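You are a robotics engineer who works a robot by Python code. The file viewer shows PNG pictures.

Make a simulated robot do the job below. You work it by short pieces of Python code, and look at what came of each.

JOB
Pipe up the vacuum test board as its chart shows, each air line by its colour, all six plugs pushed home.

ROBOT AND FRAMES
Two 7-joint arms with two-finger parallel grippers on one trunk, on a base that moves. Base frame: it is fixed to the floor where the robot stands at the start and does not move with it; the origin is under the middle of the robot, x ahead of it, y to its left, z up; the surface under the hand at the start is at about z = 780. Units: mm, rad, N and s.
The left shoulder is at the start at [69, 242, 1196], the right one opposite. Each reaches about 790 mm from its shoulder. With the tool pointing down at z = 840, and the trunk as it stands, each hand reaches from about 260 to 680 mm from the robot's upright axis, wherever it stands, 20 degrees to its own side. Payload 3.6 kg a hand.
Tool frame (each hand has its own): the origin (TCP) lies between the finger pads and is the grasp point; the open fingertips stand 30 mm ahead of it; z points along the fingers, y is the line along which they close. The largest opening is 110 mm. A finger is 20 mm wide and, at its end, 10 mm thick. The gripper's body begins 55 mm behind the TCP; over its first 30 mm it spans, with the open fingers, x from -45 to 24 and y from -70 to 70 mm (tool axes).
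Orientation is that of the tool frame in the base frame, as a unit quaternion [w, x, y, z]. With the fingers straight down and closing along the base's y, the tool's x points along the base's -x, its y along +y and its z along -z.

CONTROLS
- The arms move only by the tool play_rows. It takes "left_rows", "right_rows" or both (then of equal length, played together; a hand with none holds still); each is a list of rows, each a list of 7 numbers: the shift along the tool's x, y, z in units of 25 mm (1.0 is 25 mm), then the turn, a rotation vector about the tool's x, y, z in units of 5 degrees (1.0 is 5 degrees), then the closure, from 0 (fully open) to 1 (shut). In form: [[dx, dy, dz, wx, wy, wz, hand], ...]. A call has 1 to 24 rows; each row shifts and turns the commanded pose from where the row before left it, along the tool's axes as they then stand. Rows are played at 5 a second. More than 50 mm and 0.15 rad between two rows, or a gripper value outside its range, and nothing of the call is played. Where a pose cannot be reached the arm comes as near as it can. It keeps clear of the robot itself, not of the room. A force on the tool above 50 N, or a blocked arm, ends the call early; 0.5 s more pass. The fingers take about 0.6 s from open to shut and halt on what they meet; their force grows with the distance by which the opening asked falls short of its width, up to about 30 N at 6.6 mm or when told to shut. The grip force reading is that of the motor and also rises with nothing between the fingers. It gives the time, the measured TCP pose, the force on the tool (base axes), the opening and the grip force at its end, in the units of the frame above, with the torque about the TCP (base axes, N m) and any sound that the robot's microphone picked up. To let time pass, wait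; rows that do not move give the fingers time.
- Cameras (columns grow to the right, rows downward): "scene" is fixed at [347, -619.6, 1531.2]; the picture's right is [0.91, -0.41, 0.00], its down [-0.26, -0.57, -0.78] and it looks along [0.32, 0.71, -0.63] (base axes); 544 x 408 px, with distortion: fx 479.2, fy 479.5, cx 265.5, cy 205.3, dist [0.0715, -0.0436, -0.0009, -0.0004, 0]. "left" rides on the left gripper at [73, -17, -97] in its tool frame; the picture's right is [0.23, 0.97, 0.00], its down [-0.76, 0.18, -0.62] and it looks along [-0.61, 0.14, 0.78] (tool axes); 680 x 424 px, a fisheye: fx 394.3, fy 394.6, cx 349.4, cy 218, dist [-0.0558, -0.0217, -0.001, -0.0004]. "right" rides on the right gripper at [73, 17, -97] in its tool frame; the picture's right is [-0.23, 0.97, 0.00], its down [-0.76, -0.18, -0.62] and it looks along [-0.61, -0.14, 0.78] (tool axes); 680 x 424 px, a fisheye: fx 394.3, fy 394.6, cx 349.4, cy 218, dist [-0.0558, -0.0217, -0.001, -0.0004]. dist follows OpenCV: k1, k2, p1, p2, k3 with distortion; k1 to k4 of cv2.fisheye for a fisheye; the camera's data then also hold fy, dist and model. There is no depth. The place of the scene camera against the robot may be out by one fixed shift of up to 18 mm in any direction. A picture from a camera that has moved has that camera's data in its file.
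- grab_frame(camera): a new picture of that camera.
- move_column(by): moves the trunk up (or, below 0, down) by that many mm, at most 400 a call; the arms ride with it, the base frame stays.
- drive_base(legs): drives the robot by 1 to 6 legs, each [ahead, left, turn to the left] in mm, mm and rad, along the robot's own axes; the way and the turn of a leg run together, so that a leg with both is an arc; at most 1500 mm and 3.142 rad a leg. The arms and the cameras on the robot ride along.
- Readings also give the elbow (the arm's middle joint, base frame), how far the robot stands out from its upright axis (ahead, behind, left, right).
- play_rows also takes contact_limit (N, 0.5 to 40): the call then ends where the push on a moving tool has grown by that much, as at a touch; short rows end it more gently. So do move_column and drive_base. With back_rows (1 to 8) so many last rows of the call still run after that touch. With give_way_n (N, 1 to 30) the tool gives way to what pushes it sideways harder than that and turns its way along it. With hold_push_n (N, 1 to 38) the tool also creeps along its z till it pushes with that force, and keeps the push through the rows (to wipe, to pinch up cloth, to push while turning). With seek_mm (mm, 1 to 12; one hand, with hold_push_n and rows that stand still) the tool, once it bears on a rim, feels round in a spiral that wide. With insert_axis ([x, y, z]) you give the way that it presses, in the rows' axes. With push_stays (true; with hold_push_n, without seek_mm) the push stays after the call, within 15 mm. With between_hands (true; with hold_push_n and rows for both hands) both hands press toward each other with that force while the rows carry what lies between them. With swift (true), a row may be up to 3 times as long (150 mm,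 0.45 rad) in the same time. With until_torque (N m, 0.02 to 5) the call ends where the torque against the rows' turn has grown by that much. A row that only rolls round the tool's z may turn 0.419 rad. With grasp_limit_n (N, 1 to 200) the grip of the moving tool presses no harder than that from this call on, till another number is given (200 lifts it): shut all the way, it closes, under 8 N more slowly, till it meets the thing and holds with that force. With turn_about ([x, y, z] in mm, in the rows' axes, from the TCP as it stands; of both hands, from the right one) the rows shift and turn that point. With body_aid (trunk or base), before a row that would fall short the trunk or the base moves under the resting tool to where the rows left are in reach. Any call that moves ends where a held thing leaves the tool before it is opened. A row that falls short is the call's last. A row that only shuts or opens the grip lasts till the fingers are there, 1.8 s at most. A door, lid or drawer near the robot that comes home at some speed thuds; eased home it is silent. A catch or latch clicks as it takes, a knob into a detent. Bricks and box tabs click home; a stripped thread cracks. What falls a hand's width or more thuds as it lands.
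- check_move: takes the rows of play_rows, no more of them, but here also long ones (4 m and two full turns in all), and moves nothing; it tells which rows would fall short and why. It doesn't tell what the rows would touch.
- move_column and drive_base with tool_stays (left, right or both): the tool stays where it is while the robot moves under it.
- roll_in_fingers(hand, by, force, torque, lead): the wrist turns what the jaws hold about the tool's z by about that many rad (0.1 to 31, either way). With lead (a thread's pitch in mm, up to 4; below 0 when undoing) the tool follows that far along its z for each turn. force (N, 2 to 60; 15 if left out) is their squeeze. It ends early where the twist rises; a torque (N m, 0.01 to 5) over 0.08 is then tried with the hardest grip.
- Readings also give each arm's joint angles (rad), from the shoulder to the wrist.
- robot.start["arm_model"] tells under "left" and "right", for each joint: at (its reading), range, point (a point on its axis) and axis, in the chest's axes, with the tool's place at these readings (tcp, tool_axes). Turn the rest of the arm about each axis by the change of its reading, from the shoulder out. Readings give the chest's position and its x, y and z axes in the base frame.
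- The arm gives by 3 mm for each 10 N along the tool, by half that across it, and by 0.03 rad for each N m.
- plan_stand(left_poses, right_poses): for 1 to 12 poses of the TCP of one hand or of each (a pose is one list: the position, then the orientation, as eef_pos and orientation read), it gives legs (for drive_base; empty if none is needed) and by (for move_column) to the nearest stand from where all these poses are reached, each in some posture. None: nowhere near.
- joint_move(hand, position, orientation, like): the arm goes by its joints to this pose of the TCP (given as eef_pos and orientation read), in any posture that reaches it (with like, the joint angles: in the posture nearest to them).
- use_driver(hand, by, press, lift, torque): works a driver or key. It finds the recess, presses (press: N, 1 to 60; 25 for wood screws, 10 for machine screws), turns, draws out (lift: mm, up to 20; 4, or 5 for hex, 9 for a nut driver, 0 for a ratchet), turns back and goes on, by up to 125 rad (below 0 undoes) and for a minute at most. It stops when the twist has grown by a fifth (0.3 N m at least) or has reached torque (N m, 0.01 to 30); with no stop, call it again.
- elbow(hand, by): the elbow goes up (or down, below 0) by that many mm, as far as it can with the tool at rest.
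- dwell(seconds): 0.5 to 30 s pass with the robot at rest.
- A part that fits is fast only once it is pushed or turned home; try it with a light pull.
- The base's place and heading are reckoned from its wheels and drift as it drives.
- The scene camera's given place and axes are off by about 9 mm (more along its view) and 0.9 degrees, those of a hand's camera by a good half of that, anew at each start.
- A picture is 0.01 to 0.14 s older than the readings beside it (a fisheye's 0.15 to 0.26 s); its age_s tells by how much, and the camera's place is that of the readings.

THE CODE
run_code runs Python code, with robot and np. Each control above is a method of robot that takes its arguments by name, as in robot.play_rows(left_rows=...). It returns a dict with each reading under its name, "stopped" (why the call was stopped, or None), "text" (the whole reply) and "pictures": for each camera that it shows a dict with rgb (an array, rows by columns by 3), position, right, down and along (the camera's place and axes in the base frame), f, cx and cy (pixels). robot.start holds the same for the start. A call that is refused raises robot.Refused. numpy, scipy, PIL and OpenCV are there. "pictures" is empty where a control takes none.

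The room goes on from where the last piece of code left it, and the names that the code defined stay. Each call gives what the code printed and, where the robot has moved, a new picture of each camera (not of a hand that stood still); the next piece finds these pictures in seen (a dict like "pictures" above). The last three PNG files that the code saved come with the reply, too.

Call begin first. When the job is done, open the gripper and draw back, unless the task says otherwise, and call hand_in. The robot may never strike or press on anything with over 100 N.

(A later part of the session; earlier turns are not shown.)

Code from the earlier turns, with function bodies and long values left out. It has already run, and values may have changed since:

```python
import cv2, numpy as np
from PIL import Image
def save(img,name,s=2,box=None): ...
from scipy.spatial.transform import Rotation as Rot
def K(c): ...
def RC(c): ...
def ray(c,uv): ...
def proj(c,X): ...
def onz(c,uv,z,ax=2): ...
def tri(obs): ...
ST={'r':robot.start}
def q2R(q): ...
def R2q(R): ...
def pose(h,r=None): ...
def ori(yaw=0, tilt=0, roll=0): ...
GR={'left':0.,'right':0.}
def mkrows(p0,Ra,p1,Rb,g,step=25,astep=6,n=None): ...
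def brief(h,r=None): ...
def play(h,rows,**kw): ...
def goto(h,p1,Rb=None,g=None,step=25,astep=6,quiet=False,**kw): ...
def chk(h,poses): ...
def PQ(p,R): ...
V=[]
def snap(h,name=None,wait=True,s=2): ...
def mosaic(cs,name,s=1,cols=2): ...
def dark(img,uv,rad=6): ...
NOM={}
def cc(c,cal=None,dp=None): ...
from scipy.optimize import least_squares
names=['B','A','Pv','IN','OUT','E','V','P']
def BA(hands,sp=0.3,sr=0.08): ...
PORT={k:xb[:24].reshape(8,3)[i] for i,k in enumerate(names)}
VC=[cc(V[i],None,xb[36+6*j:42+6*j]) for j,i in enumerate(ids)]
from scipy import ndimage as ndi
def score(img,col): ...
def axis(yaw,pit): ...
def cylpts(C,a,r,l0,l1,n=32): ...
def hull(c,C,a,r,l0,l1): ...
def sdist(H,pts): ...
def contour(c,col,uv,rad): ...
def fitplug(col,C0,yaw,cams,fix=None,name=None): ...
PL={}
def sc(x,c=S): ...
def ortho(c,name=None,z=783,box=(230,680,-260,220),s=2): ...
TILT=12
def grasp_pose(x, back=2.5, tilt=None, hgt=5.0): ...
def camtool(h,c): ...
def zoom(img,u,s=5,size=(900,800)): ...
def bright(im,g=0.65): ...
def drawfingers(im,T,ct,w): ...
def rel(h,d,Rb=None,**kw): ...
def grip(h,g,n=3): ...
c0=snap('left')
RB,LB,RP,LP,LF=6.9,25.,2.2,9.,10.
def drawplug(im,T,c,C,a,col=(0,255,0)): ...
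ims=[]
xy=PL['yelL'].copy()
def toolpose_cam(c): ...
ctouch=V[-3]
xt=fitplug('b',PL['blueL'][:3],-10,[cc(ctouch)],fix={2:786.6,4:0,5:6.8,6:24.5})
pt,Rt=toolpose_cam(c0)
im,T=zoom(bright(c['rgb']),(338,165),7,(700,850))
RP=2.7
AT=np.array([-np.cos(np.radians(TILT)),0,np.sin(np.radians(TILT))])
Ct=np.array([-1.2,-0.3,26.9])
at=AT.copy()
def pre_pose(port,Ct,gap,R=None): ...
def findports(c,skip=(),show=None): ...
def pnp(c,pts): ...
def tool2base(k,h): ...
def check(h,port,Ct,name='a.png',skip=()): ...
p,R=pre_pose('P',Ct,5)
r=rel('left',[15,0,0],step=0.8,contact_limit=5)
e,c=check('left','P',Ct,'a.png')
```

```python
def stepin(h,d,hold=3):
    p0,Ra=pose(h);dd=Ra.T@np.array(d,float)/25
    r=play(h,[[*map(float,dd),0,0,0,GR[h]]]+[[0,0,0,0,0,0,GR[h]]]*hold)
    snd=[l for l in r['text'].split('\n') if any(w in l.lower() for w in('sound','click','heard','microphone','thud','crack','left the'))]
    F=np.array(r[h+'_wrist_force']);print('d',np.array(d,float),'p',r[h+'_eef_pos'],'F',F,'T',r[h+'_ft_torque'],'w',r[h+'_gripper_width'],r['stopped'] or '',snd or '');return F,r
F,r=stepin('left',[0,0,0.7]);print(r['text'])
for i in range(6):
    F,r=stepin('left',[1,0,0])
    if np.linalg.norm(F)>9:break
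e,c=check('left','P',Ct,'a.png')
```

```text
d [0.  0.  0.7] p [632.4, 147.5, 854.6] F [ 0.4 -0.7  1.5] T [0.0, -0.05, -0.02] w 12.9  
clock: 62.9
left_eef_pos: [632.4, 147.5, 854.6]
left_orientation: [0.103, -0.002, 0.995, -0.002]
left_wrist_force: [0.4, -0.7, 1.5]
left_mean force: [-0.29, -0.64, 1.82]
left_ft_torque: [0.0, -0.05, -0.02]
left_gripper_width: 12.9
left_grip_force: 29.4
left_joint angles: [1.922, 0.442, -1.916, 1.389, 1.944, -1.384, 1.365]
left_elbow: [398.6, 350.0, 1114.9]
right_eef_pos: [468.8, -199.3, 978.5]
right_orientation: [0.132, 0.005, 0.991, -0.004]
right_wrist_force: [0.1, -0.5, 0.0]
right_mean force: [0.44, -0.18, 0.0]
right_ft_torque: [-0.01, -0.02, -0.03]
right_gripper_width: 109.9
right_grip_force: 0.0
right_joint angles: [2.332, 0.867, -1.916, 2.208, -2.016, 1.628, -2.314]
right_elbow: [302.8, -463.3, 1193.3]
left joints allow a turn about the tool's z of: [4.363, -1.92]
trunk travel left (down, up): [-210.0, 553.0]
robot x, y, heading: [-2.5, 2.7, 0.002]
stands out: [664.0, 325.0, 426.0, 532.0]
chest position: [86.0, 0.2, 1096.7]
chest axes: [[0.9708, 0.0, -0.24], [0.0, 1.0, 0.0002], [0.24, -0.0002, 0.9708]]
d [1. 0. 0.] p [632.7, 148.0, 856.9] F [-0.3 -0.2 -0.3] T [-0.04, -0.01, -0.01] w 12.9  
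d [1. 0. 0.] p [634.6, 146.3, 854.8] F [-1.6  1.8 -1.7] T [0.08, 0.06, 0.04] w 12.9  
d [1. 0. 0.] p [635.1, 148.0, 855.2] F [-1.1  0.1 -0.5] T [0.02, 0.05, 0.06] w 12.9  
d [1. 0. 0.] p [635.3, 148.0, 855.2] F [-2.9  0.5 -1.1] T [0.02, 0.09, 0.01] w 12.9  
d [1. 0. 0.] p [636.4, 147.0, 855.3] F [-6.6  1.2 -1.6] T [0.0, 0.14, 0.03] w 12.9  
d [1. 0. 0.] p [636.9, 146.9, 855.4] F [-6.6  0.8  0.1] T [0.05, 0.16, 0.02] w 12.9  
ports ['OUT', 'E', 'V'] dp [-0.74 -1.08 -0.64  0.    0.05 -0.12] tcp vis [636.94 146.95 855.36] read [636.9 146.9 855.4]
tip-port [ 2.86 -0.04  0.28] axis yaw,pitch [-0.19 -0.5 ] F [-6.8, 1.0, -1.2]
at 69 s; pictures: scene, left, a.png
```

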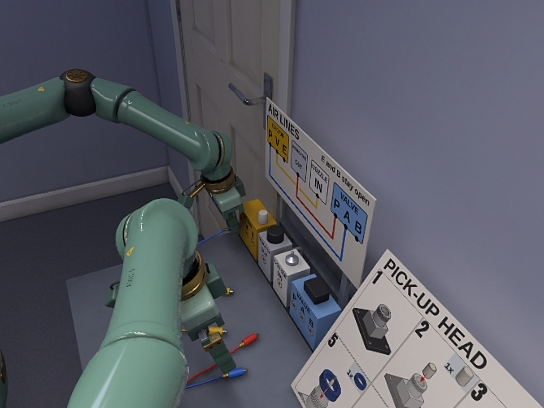

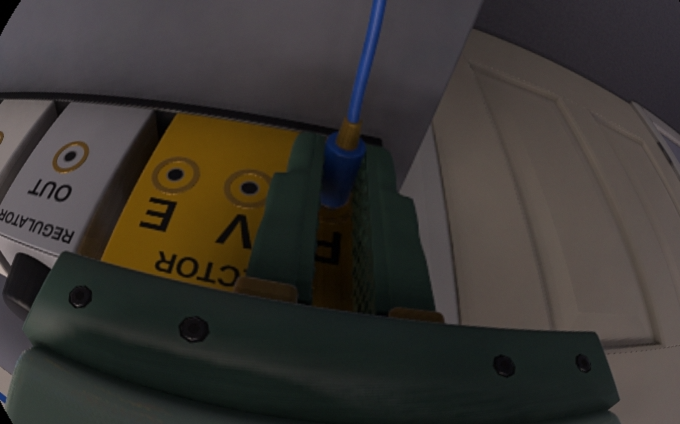

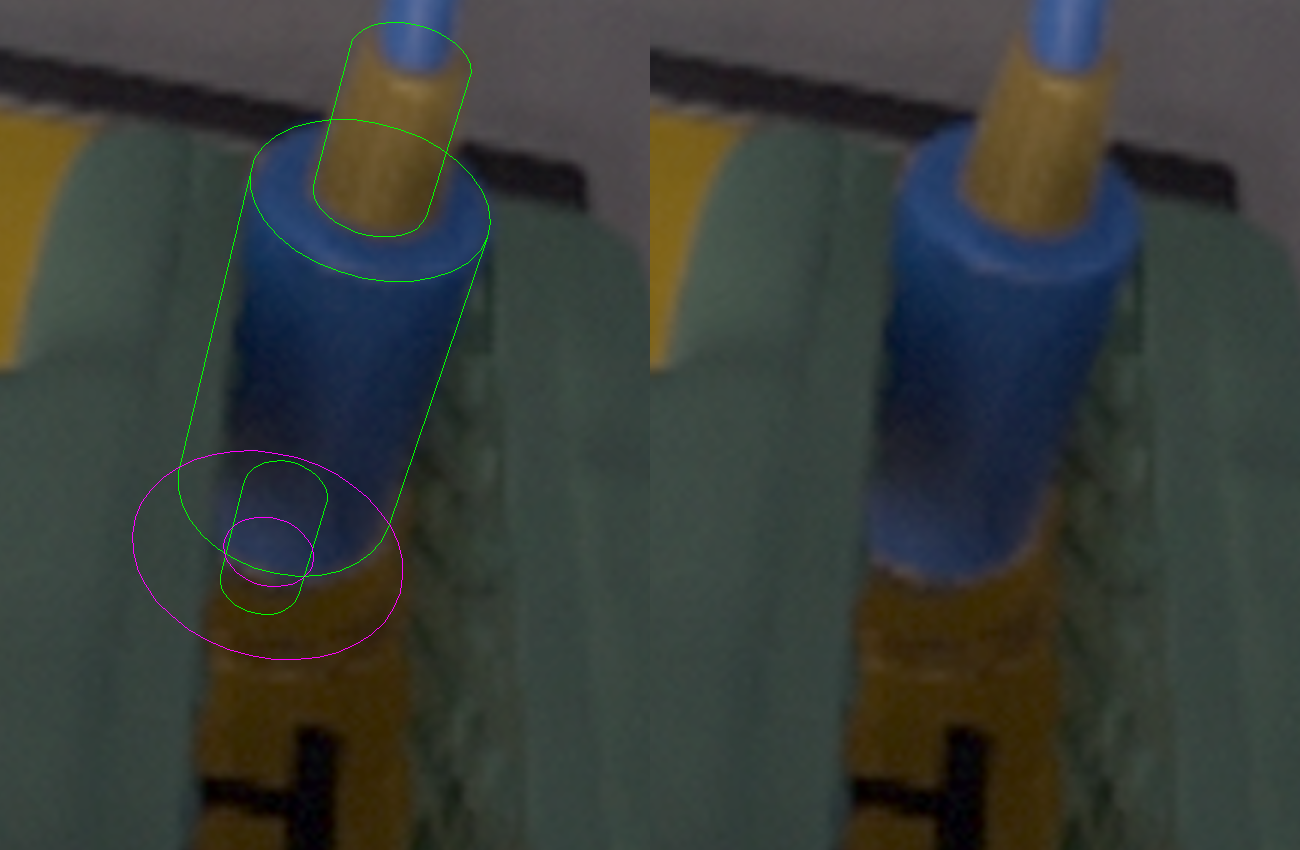

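```python
def stepin(h,d,hold=3):
    p0,Ra=pose(h);dd=Ra.T@np.array(d,float)/25
    r=play(h,[[*map(float,dd),0,0,0,GR[h]]]+[[0,0,0,0,0,0,GR[h]]]*hold)
    snd=[l for l in r['text'].split('\n') if any(w in l.lower() for w in('sound','click','heard','microphone','thud','crack','left the'))]
    F=np.array(r.get(h+'_mean force',r[h+'_wrist_force']));print('d',np.array(d,float),'p',r[h+'_eef_pos'],'F',F,'T',r[h+'_ft_torque'],'w',r[h+'_gripper_width'],r['stopped'] or '',snd or '');return F,r
for i in range(10):
    F,r=stepin('left',[1,0,0])
    if np.linalg.norm(F)>18:break
e,c=check('left','P',Ct,'a.png')
```

```text
d [1. 0. 0.] p [637.3, 147.6, 855.5] F [-7.49  1.06 -0.22] T [0.0, 0.18, 0.06] w 12.9  
d [1. 0. 0.] p [637.8, 147.6, 855.5] F [-8.97  2.01 -0.42] T [0.07, 0.23, 0.07] w 12.9  
d [1. 0. 0.] p [638.1, 147.3, 854.9] F [-9.43  2.84 -0.3 ] T [0.09, 0.25, 0.04] w 12.9  
d [1. 0. 0.] p [638.6, 147.3, 854.9] F [-11.42   3.34   0.34] T [0.09, 0.32, 0.08] w 12.9  
d [1. 0. 0.] p [640.2, 147.8, 856.0] F [-9.38  1.91  0.09] T [0.02, 0.22, 0.05] w 12.9  
d [1. 0. 0.] p [641.1, 148.0, 855.2] F [-9.4   1.73 -0.21] T [0.02, 0.24, 0.03] w 12.9  ['heard: snap']
d [1. 0. 0.] p [642.8, 148.2, 855.4] F [-9.64  1.87  0.09] T [0.04, 0.22, -0.01] w 12.9  
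d [1. 0. 0.] p [642.9, 148.2, 855.5] F [-13.36   1.55   0.05] T [-0.01, 0.3, 0.05] w 12.9  
d [1. 0. 0.] p [642.9, 148.2, 855.5] F [-13.84   1.77   0.13] T [0.03, 0.32, 0.07] w 12.9  
d [1. 0. 0.] p [642.9, 148.2, 855.5] F [-17.78   1.11   0.32] T [0.02, 0.35, 0.06] w 12.9  
ports ['OUT', 'E', 'V'] dp [-0.43 -0.08 -0.45  0.05  0.04 -0.11] tcp vis [642.7  146.84 855.44] read [642.9 148.2 855.5]
tip-port [ 8.48 -0.16  0.19] axis yaw,pitch [-0.18 -0.82] F [-17.9, 1.0, 0.9]
at 78 s; pictures: scene, left, a.png
```

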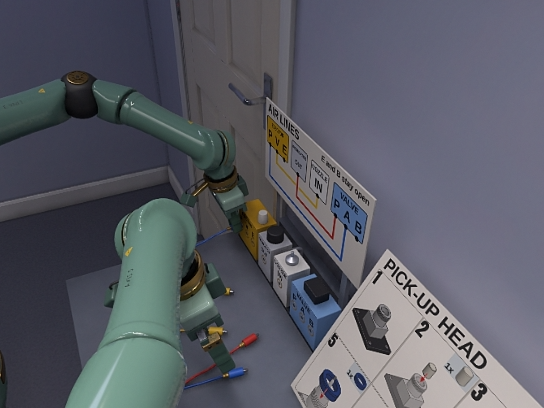

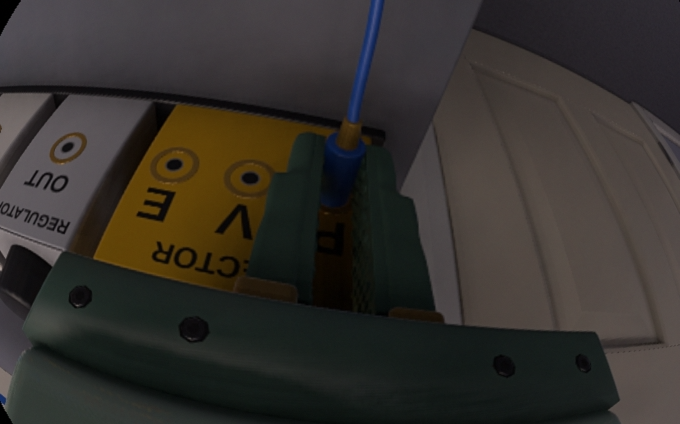

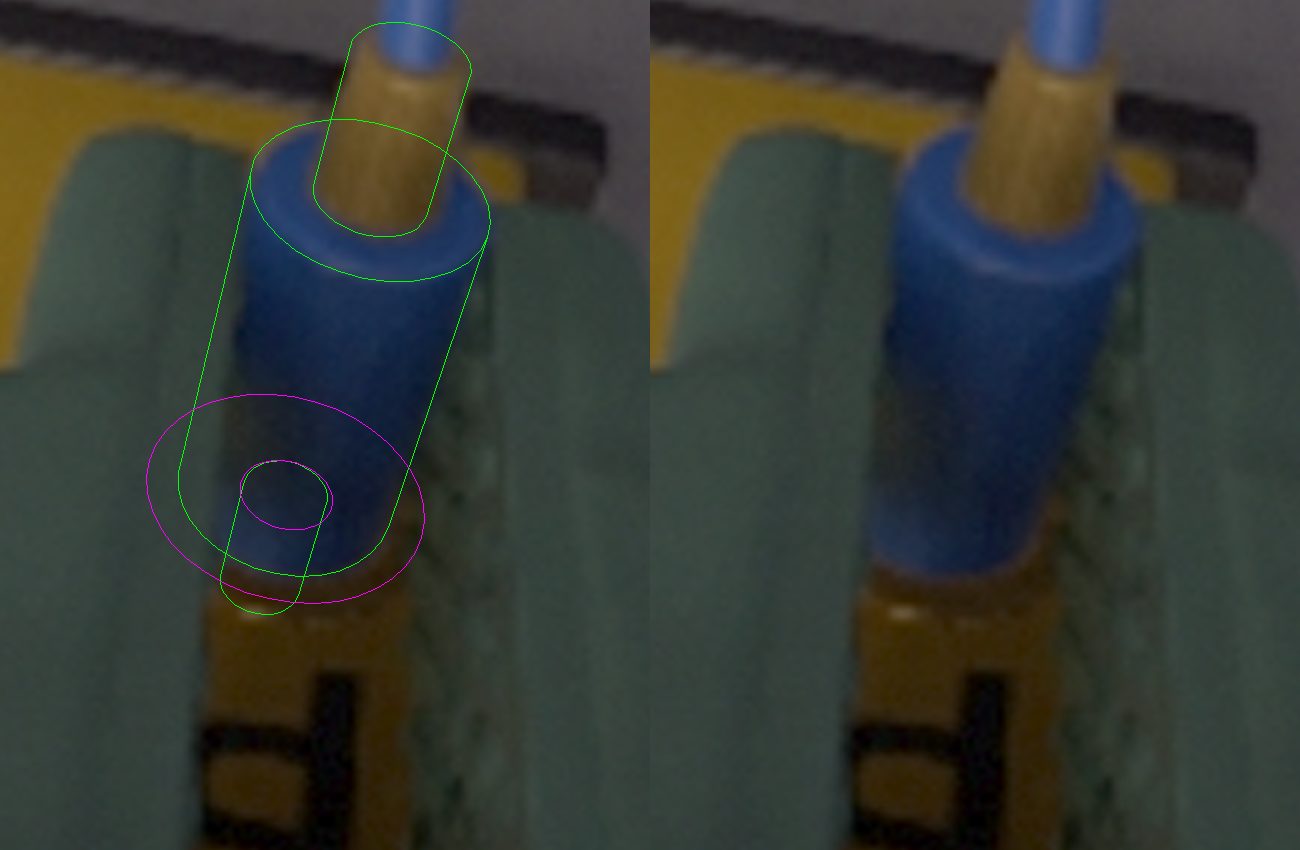

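```python
F,r=stepin('left',[1,0,0]);e,c=check('left','P',Ct,'a.png')
for i in range(14):
    F,r=stepin('left',[-1.5 if F[0]<-6 else -0.8,0,0])
    if F[0]>2.5:break
e,c=check('left','P',Ct,'b.png')
```

```text
d [1. 0. 0.] p [643.0, 148.2, 855.6] F [-20.57   1.61   0.04] T [0.04, 0.4, 0.06] w 12.9  
ports ['OUT', 'E', 'V'] dp [-0.4  -0.   -0.41  0.06  0.04 -0.1 ] tcp vis [642.75 146.81 855.51] read [643.  148.2 855.6]
tip-port [ 8.47 -0.16  0.2 ] axis yaw,pitch [-0.16 -0.94] F [-19.9, 1.7, -0.5]
d [-1.5  0.   0. ] p [642.9, 148.1, 855.5] F [-17.31   2.06  -0.05] T [0.06, 0.35, 0.04] w 12.9  
d [-1.5  0.   0. ] p [642.9, 148.2, 855.5] F [-13.92   1.64  -0.44] T [0.04, 0.3, 0.07] w 12.9  
d [-1.5  0.   0. ] p [642.8, 148.2, 855.4] F [-8.25  1.1  -0.47] T [0.07, 0.17, 0.04] w 12.9  
d [-1.5  0.   0. ] p [642.7, 148.2, 855.3] F [-5.36 -0.21 -0.5 ] T [0.01, 0.11, 0.02] w 12.9  
d [-0.8  0.   0. ] p [642.7, 148.2, 855.3] F [-2.55  0.37 -1.16] T [0.04, 0.11, 0.02] w 12.9  
d [-0.8  0.   0. ] p [642.7, 148.2, 855.3] F [-2.34 -0.05 -1.35] T [0.03, 0.14, 0.01] w 12.9  
d [-0.8  0.   0. ] p [642.6, 148.2, 855.2] F [ 0.29 -1.11 -1.07] T [0.01, 0.0, -0.01] w 12.9  
d [-0.8  0.   0. ] p [642.5, 148.2, 855.1] F [ 4.79 -1.07 -0.95] T [0.0, -0.1, -0.01] w 12.9  
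ports ['OUT', 'E', 'V'] dp [-0.27 -0.55  0.13 -0.11  0.01 -0.  ] tcp vis [642.43 146.87 854.86] read [642.5 148.2 855.1]
tip-port [ 8.68 -0.19  0.13] axis yaw,pitch [-0.25  0.22] F [4.1, -1.0, -1.1]
at 88 s; pictures: scene, a.png, b.png
```

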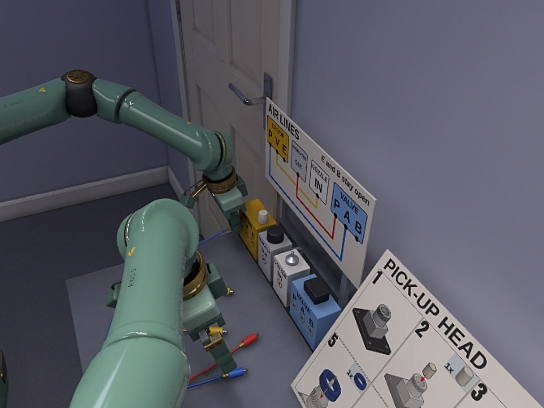

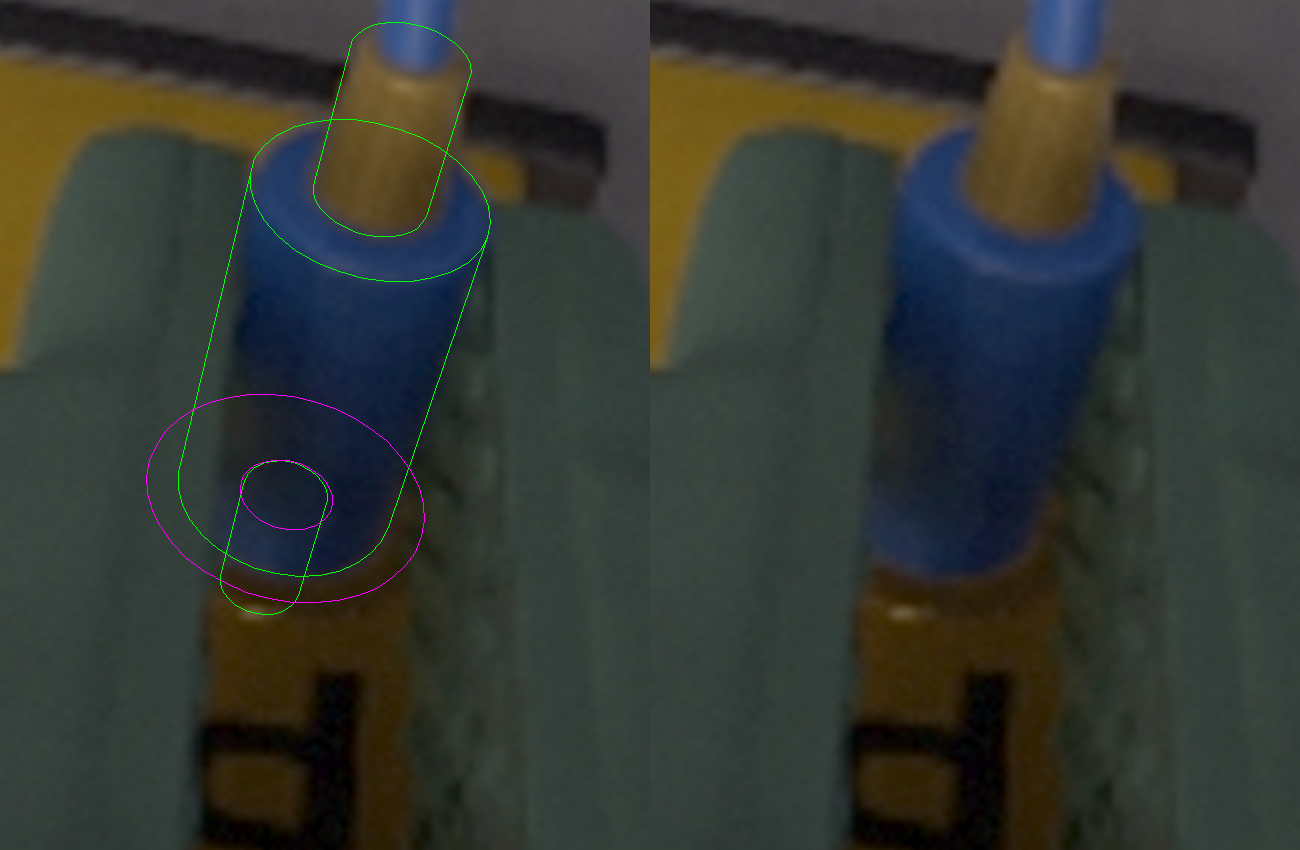

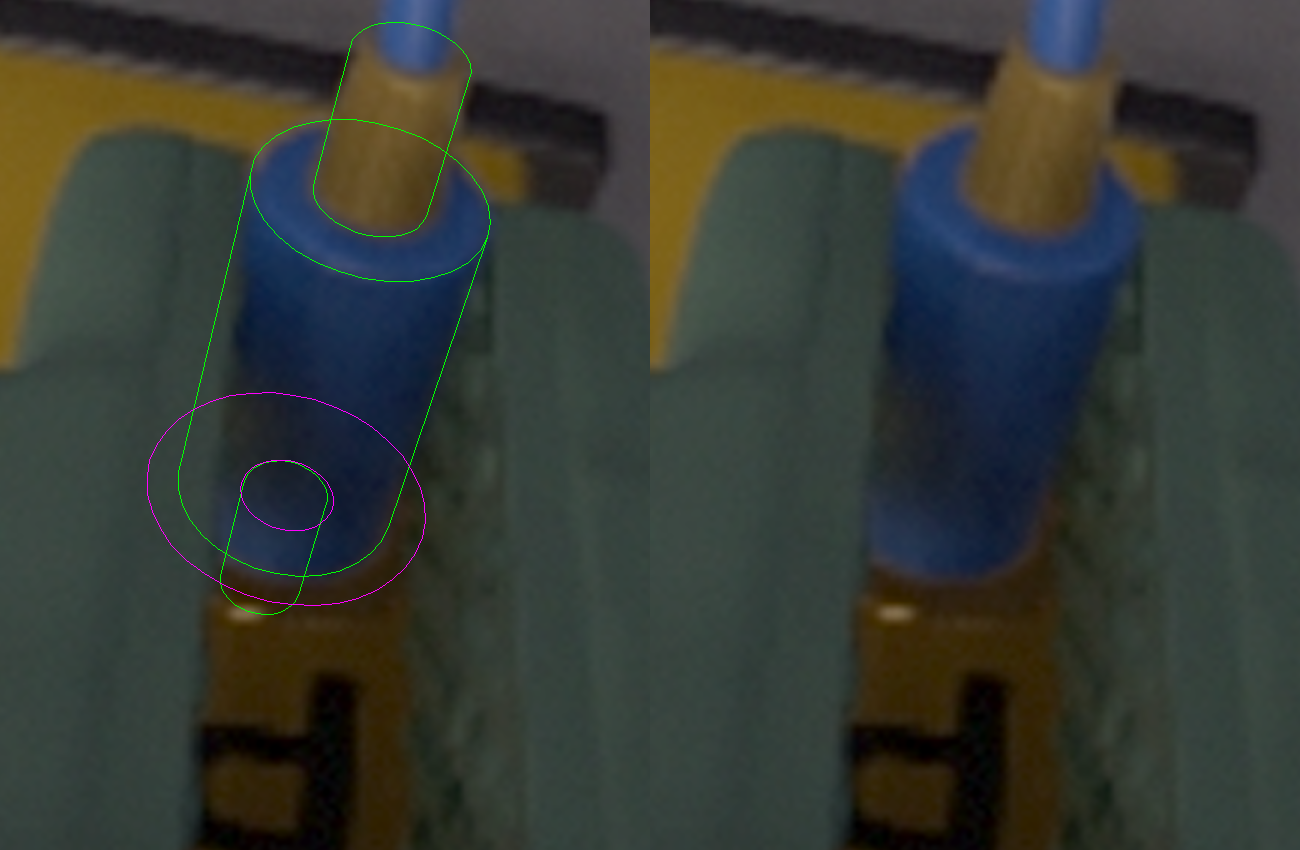

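```python
F,r=stepin('left',[1.5,0,0])
grip('left',1-22/110)
r=rel('left',[-8,0,35],step=7,contact_limit=6)
r=rel('left',[-30,0,30])
c=snap('left','a.png')
goto('left',(540,60,890),ori(0,TILT),g=0.69);c1=snap('left','b.png')
```

```text
d [1.5 0.  0. ] p [642.5, 148.2, 855.2] F [ 2.29  0.08 -0.24] T [0.0, -0.02, 0.0] w 12.9  
left t 89.4 p [641.7 148.1 854.7] z [ 0.21 -0.   -0.98] y [ 0.  1. -0.] F [-0.1, 0.4, -1.0] T [0.02, -0.03, 0.0] w 21.6 g 0.1 stop: None
left t 91.2 p [633.4 147.4 891.4] z [ 0.21 -0.   -0.98] y [ 0.  1. -0.] F [0.2, 0.5, -0.6] T [0.01, -0.01, 0.0] w 21.6 g 0.0 stop: None
left t 92.1 p [604.7 147.5 919.3] z [ 0.21 -0.   -0.98] y [ 0.  1. -0.] F [-0.3, 0.5, -0.4] T [-0.01, 0.03, 0.0] w 21.6 g 0.0 stop: None
left t 94.0 p [539.6  60.  891.3] z [ 0.2   0.   -0.98] y [-0.  1.  0.] F [0.0, -0.6, -0.2] T [-0.01, 0.04, 0.01] w 34.5 g 0.2 stop: None
at 94 s; pictures: scene, left, a.png, b.png
```

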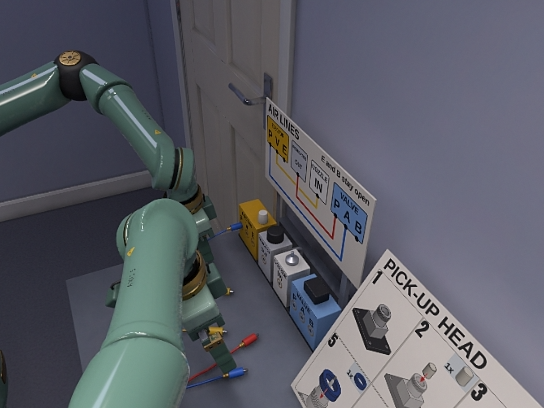

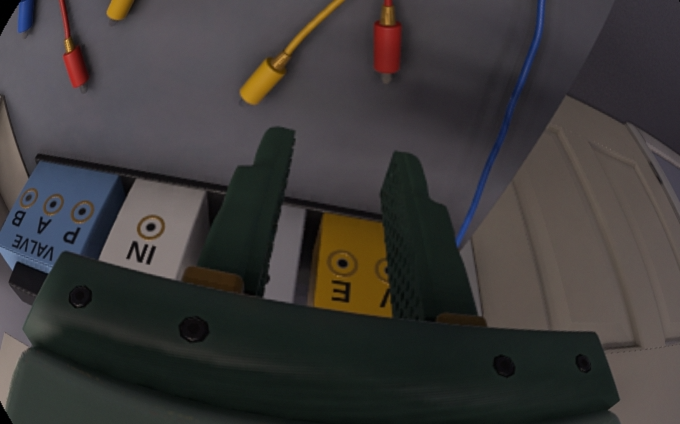

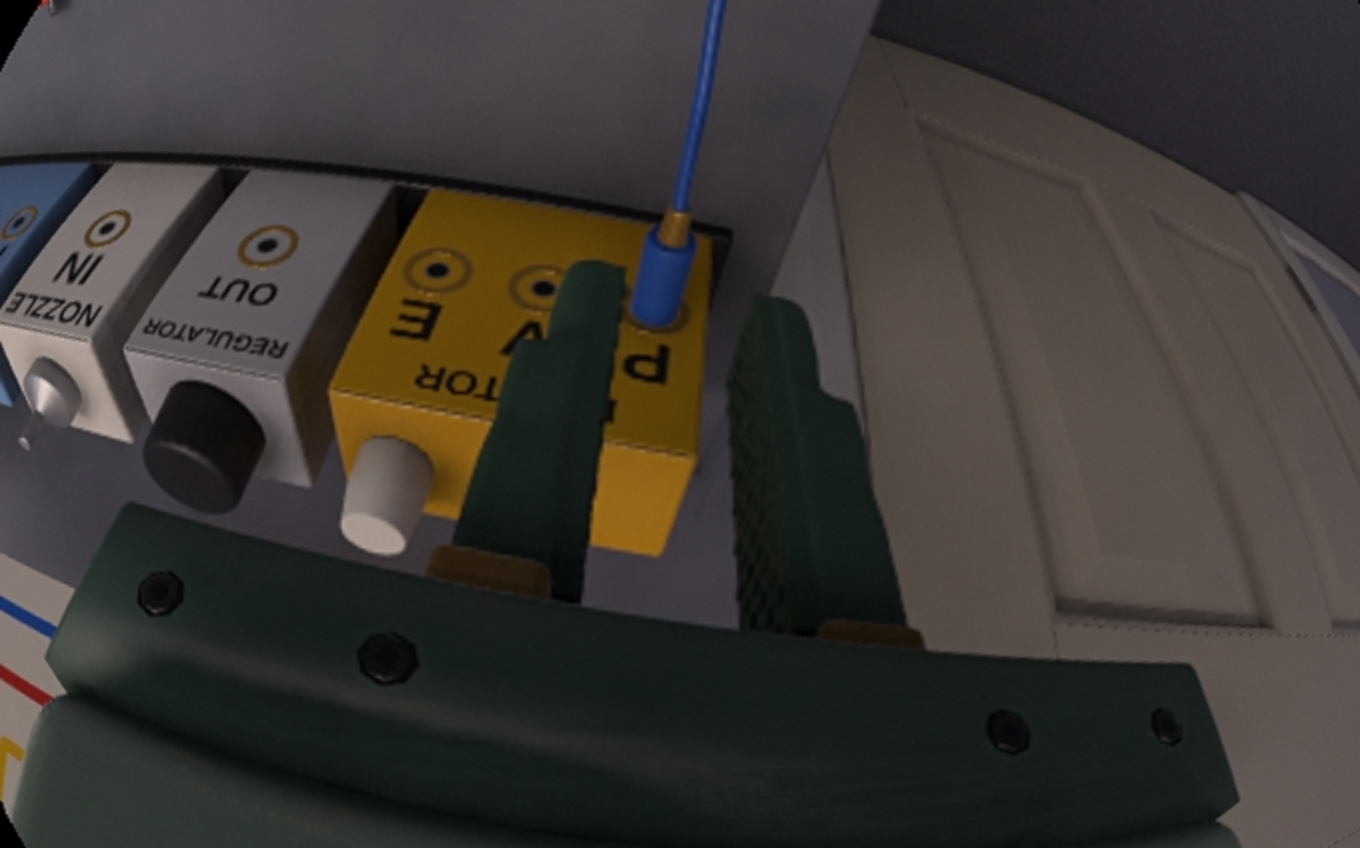

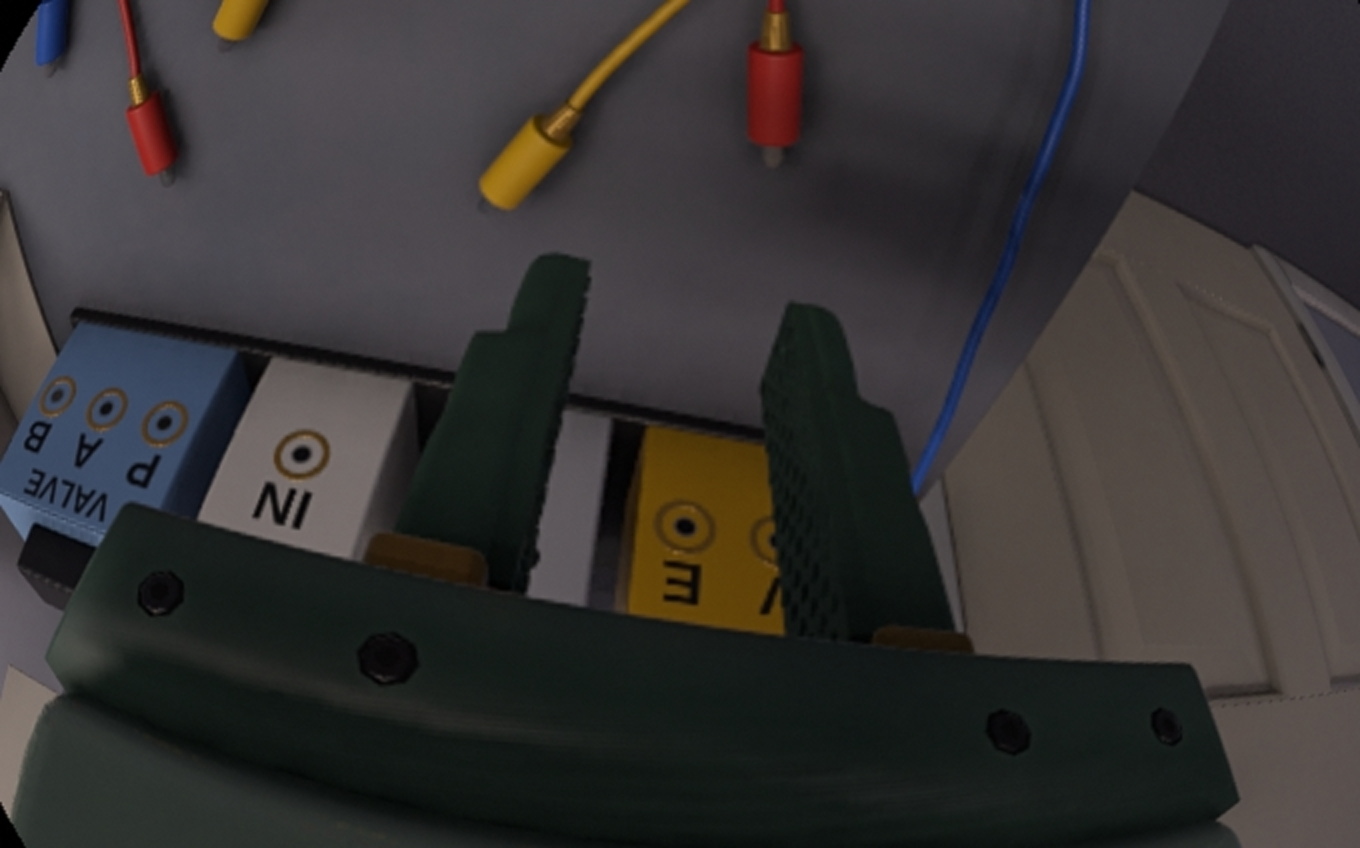

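```python
def refine(h,c):
    k,dp=pnp(c,findports(c));return k
def hover(h,key,name='a.png',up=25,g=0.69):
    x=PL[key];p,R=grasp_pose(x)
    p0,_=pose(h)
    if np.linalg.norm((p0-p)[:2])>15: goto(h,[p[0],p[1],max(p0[2],p[2]+70)],R,g=g,quiet=True)
    goto(h,p+[0,0,up],R,g=g,quiet=True);c=snap(h);k=refine(h,c)
    x=fitplug(key[0],x[:3],x[3],[k],fix={2:786.6,4:0,5:6.8,6:25});print('was',PL[key][:4])
    im,T=zoom(bright(c['rgb']),(350,150),4,(900,800));drawplug(im,T,k,x[:3],axis(x[3],0));Image.fromarray(im).save(name)
    pt,Rt=tool2base(k,h);p,R=grasp_pose(x);print('to go',p-pt,'tcp vis',pt,'read',c['tp'])
    return x,p-pt,R
def land(h,d,R,name='b.png'):
    rel(h,[d[0],d[1],d[2]+6],R,step=10,quiet=True)
    r=rel(h,[0,0,-10],step=1,contact_limit=3,quiet=True)
    c=snap(h);im,T=zoom(bright(c['rgb']),(350,160),5);drawfingers(im,T,camtool(h,c),ST['r'][h+'_gripper_width']);Image.fromarray(im).save(name);return c
x,d,R=hover('left','redL')
```

```text
r 1 [530.47  75.06 786.6   13.96   0.     6.8   25.  ] med 0.36
was [530.45  75.8  786.71  13.85]
to go [ -0.39  -2.14 -25.27] tcp vis [523.38  75.34 836.33] read [523.6  75.9 835.1]
at 97 s; pictures: scene, left, a.png
```

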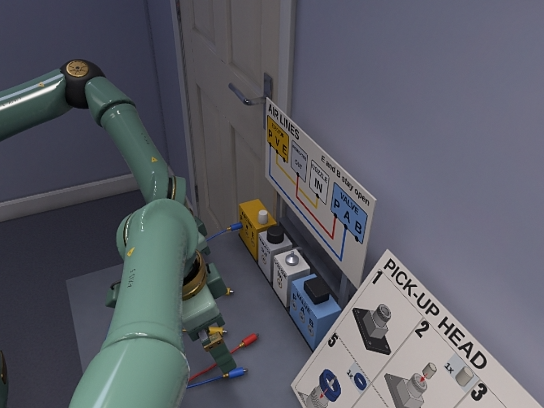

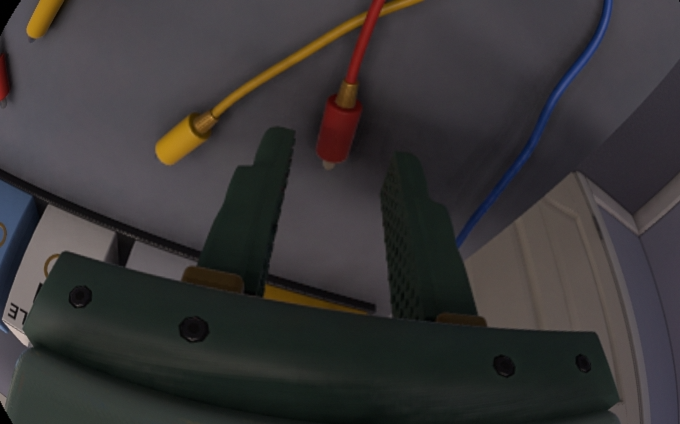

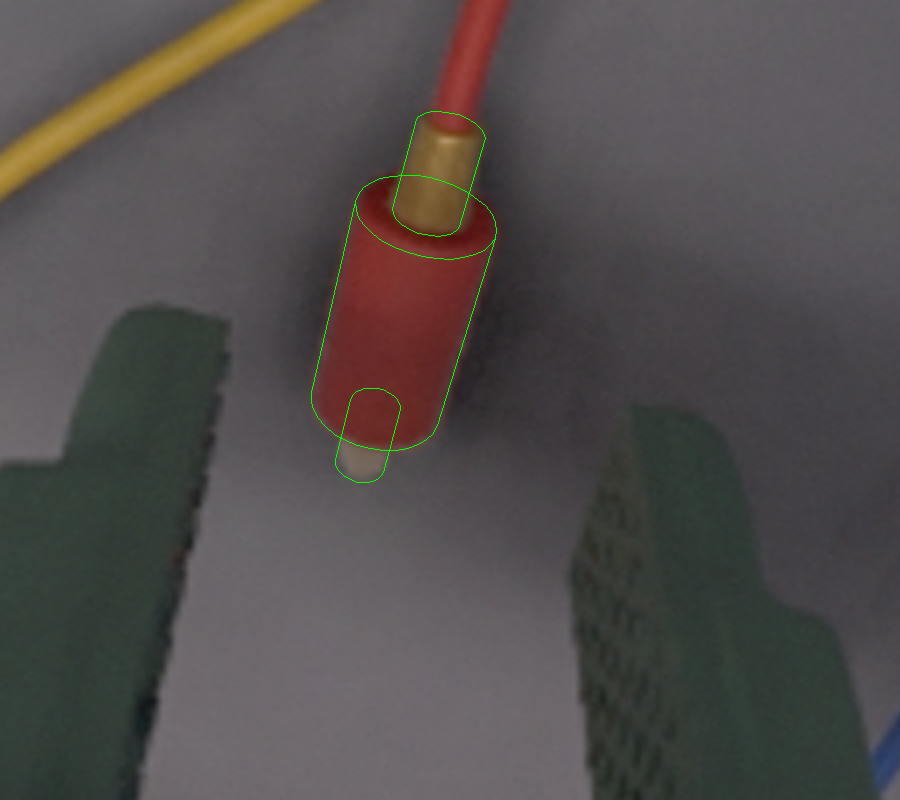

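```python
goto('right',(430,-270,1000),ori(0,TILT))
land('left',d,R);rel('left',[0,0,0.7],quiet=True);grip('left',1.0)
rel('left',[0,0,45],step=10)
pk,Rk=grasp_pose([540,-25,786.6,-18])
goto('left',pk+[0,0,45],Rk,step=8,astep=3)
rel('left',[0,0,-38],step=8);c=snap('left','a.png')
```

```text
right t 98.1 p [ 431.1 -268.3  998.7] z [ 0.21  0.   -0.98] y [0. 1. 0.] F [-0.2, 0.0, -0.3] T [-0.03, -0.01, 0.04] w 109.9 g 0.1 stop: None
left t 100.8 p [523.5  73.2 811.2] z [ 0.2   0.05 -0.98] y [-0.24  0.97  0.  ] F [-0.5, 1.1, 1.4] T [-0.01, 0.01, 0.0] w 34.2 g 0.0 stop: stopped in row 6 (left hand): the force on the tool changed by as much as was asked; the commanded pose now lies on the row's line, as far along as the tool got
left t 102.7 p [522.   73.9 811.8] z [ 0.2   0.05 -0.98] y [-0.24  0.97  0.  ] F [1.2, 0.2, 0.8] T [-0.02, -0.04, -0.03] w 12.7 g 30.1 stop: None
left t 104.2 p [522.9  74.1 856.2] z [ 0.2   0.05 -0.98] y [-0.24  0.97  0.  ] F [0.0, 1.0, 0.0] T [0.0, 0.0, 0.02] w 12.7 g 30.0 stop: None
left t 107.1 p [532.5 -22.4 856. ] z [ 0.2  -0.06 -0.98] y [0.3  0.95 0.  ] F [0.0, 0.8, 0.0] T [0.03, -0.01, -0.04] w 12.7 g 30.1 stop: None
left t 108.5 p [532.  -23.4 817.2] z [ 0.2  -0.06 -0.98] y [0.3  0.95 0.  ] F [0.0, -0.4, -0.6] T [0.02, 0.0, 0.01] w 12.7 g 29.8 stop: None
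at 109 s; pictures: scene, right, left, b.png, a.png
```

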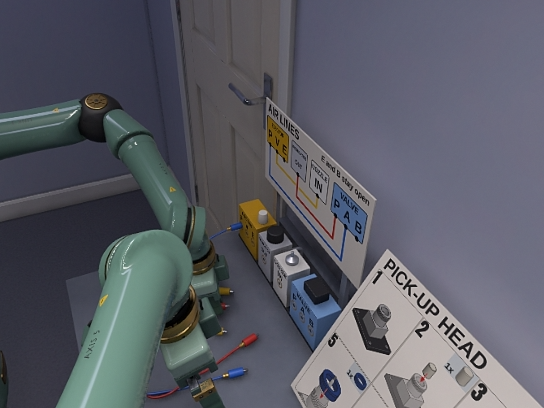

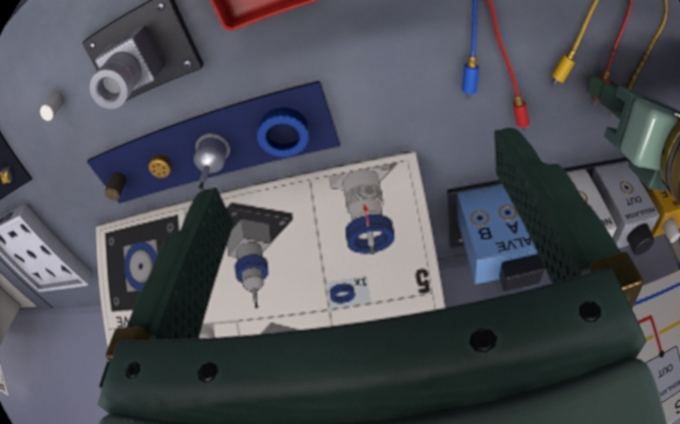

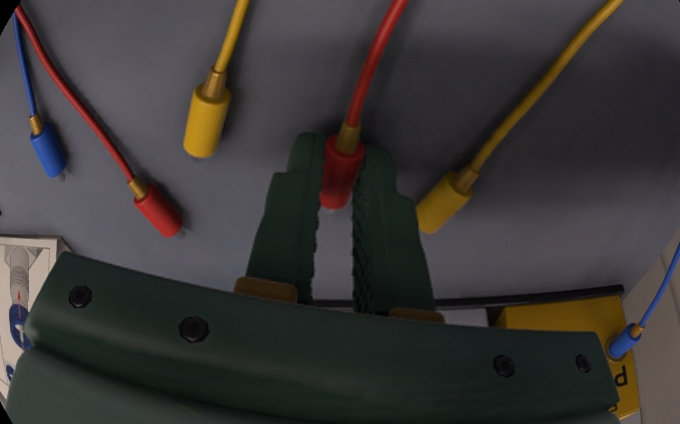

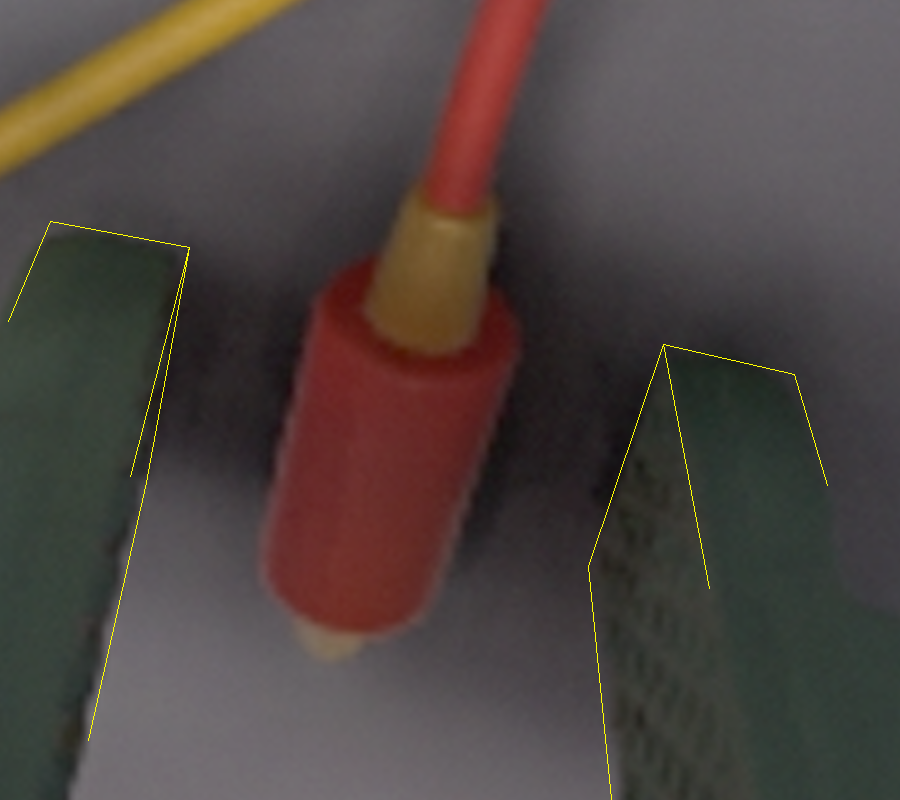

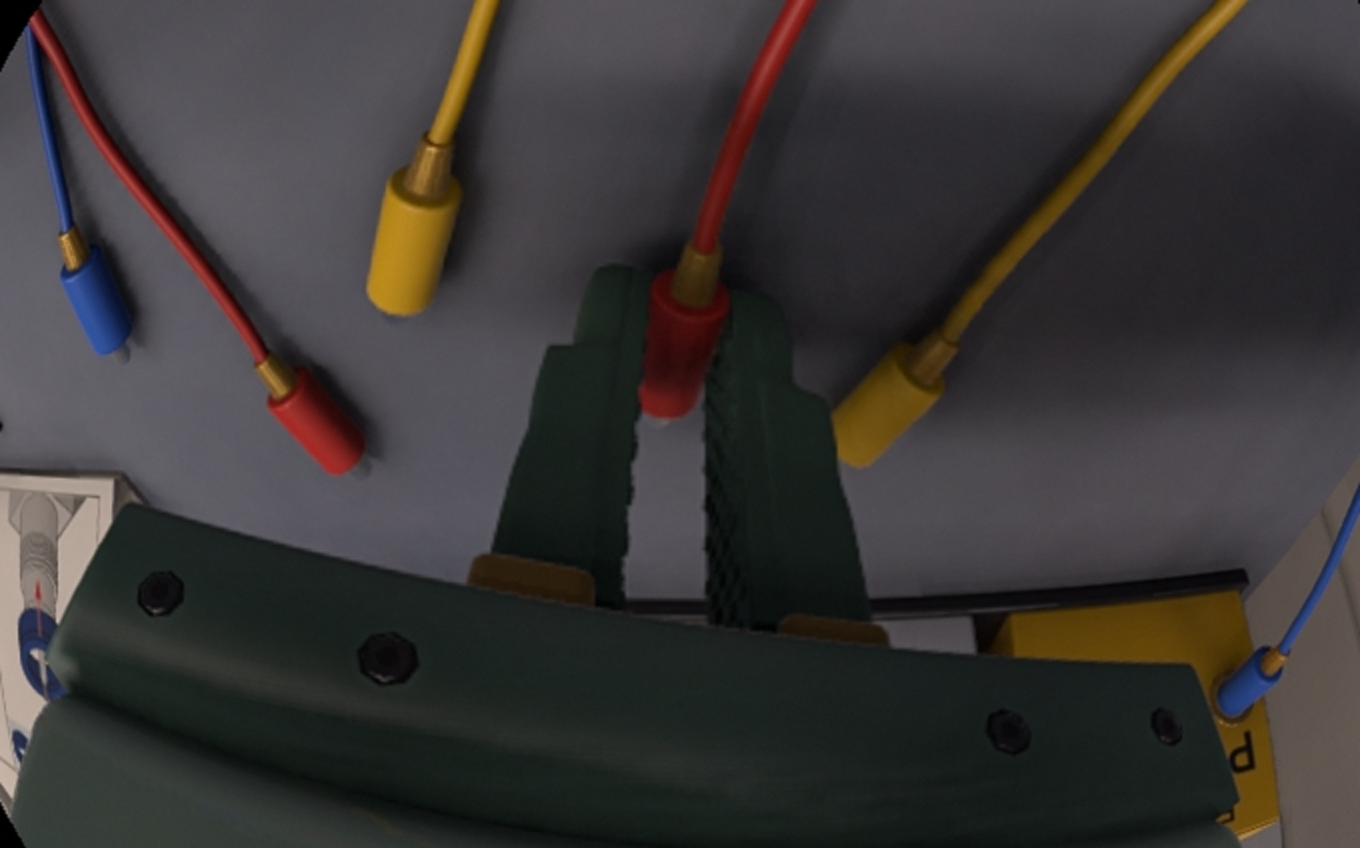

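```python
r=rel('left',[0,0,-8],step=1,contact_limit=3)
rel('left',[0,0,0.5],quiet=True)
grip('left',1-24/110);rel('left',[0,0,35],step=10)
c=snap('left','b.png')
PL['redL']=np.array([540,-24,786.6,-18,0,6.8,25])
x,d,R=hover('left','yelL')
```

```text
left t 111.3 p [533.7 -23.1 811.9] z [ 0.2  -0.06 -0.98] y [0.3  0.95 0.  ] F [-0.1, 0.1, 1.4] T [-0.02, -0.04, -0.01] w 12.7 g 30.1 stop: stopped in row 8 (left hand): the force on the tool changed by as much as was asked; the commanded pose now lies on the row's line, as far along as the tool got
left t 112.8 p [533.  -22.5 812.7] z [ 0.2  -0.06 -0.98] y [0.3  0.95 0.01] F [0.3, -0.3, 0.1] T [0.01, 0.0, 0.01] w 23.2 g 0.1 stop: None
left t 114.0 p [533.8 -24.  847.6] z [ 0.19 -0.06 -0.98] y [0.3  0.95 0.  ] F [-0.2, 0.0, 0.8] T [0.01, -0.02, 0.01] w 23.2 g 0.1 stop: None
y 1 [566.28  14.06 786.6  -29.65   0.     6.8   25.  ] med 0.4
was [566.5   13.87 786.42 -29.51]
to go [ -1.49   0.88 -25.56] tcp vis [561.08  16.98 836.62] read [559.6  16.7 837.5]
at 117 s; pictures: scene, left, b.png, a.png
```

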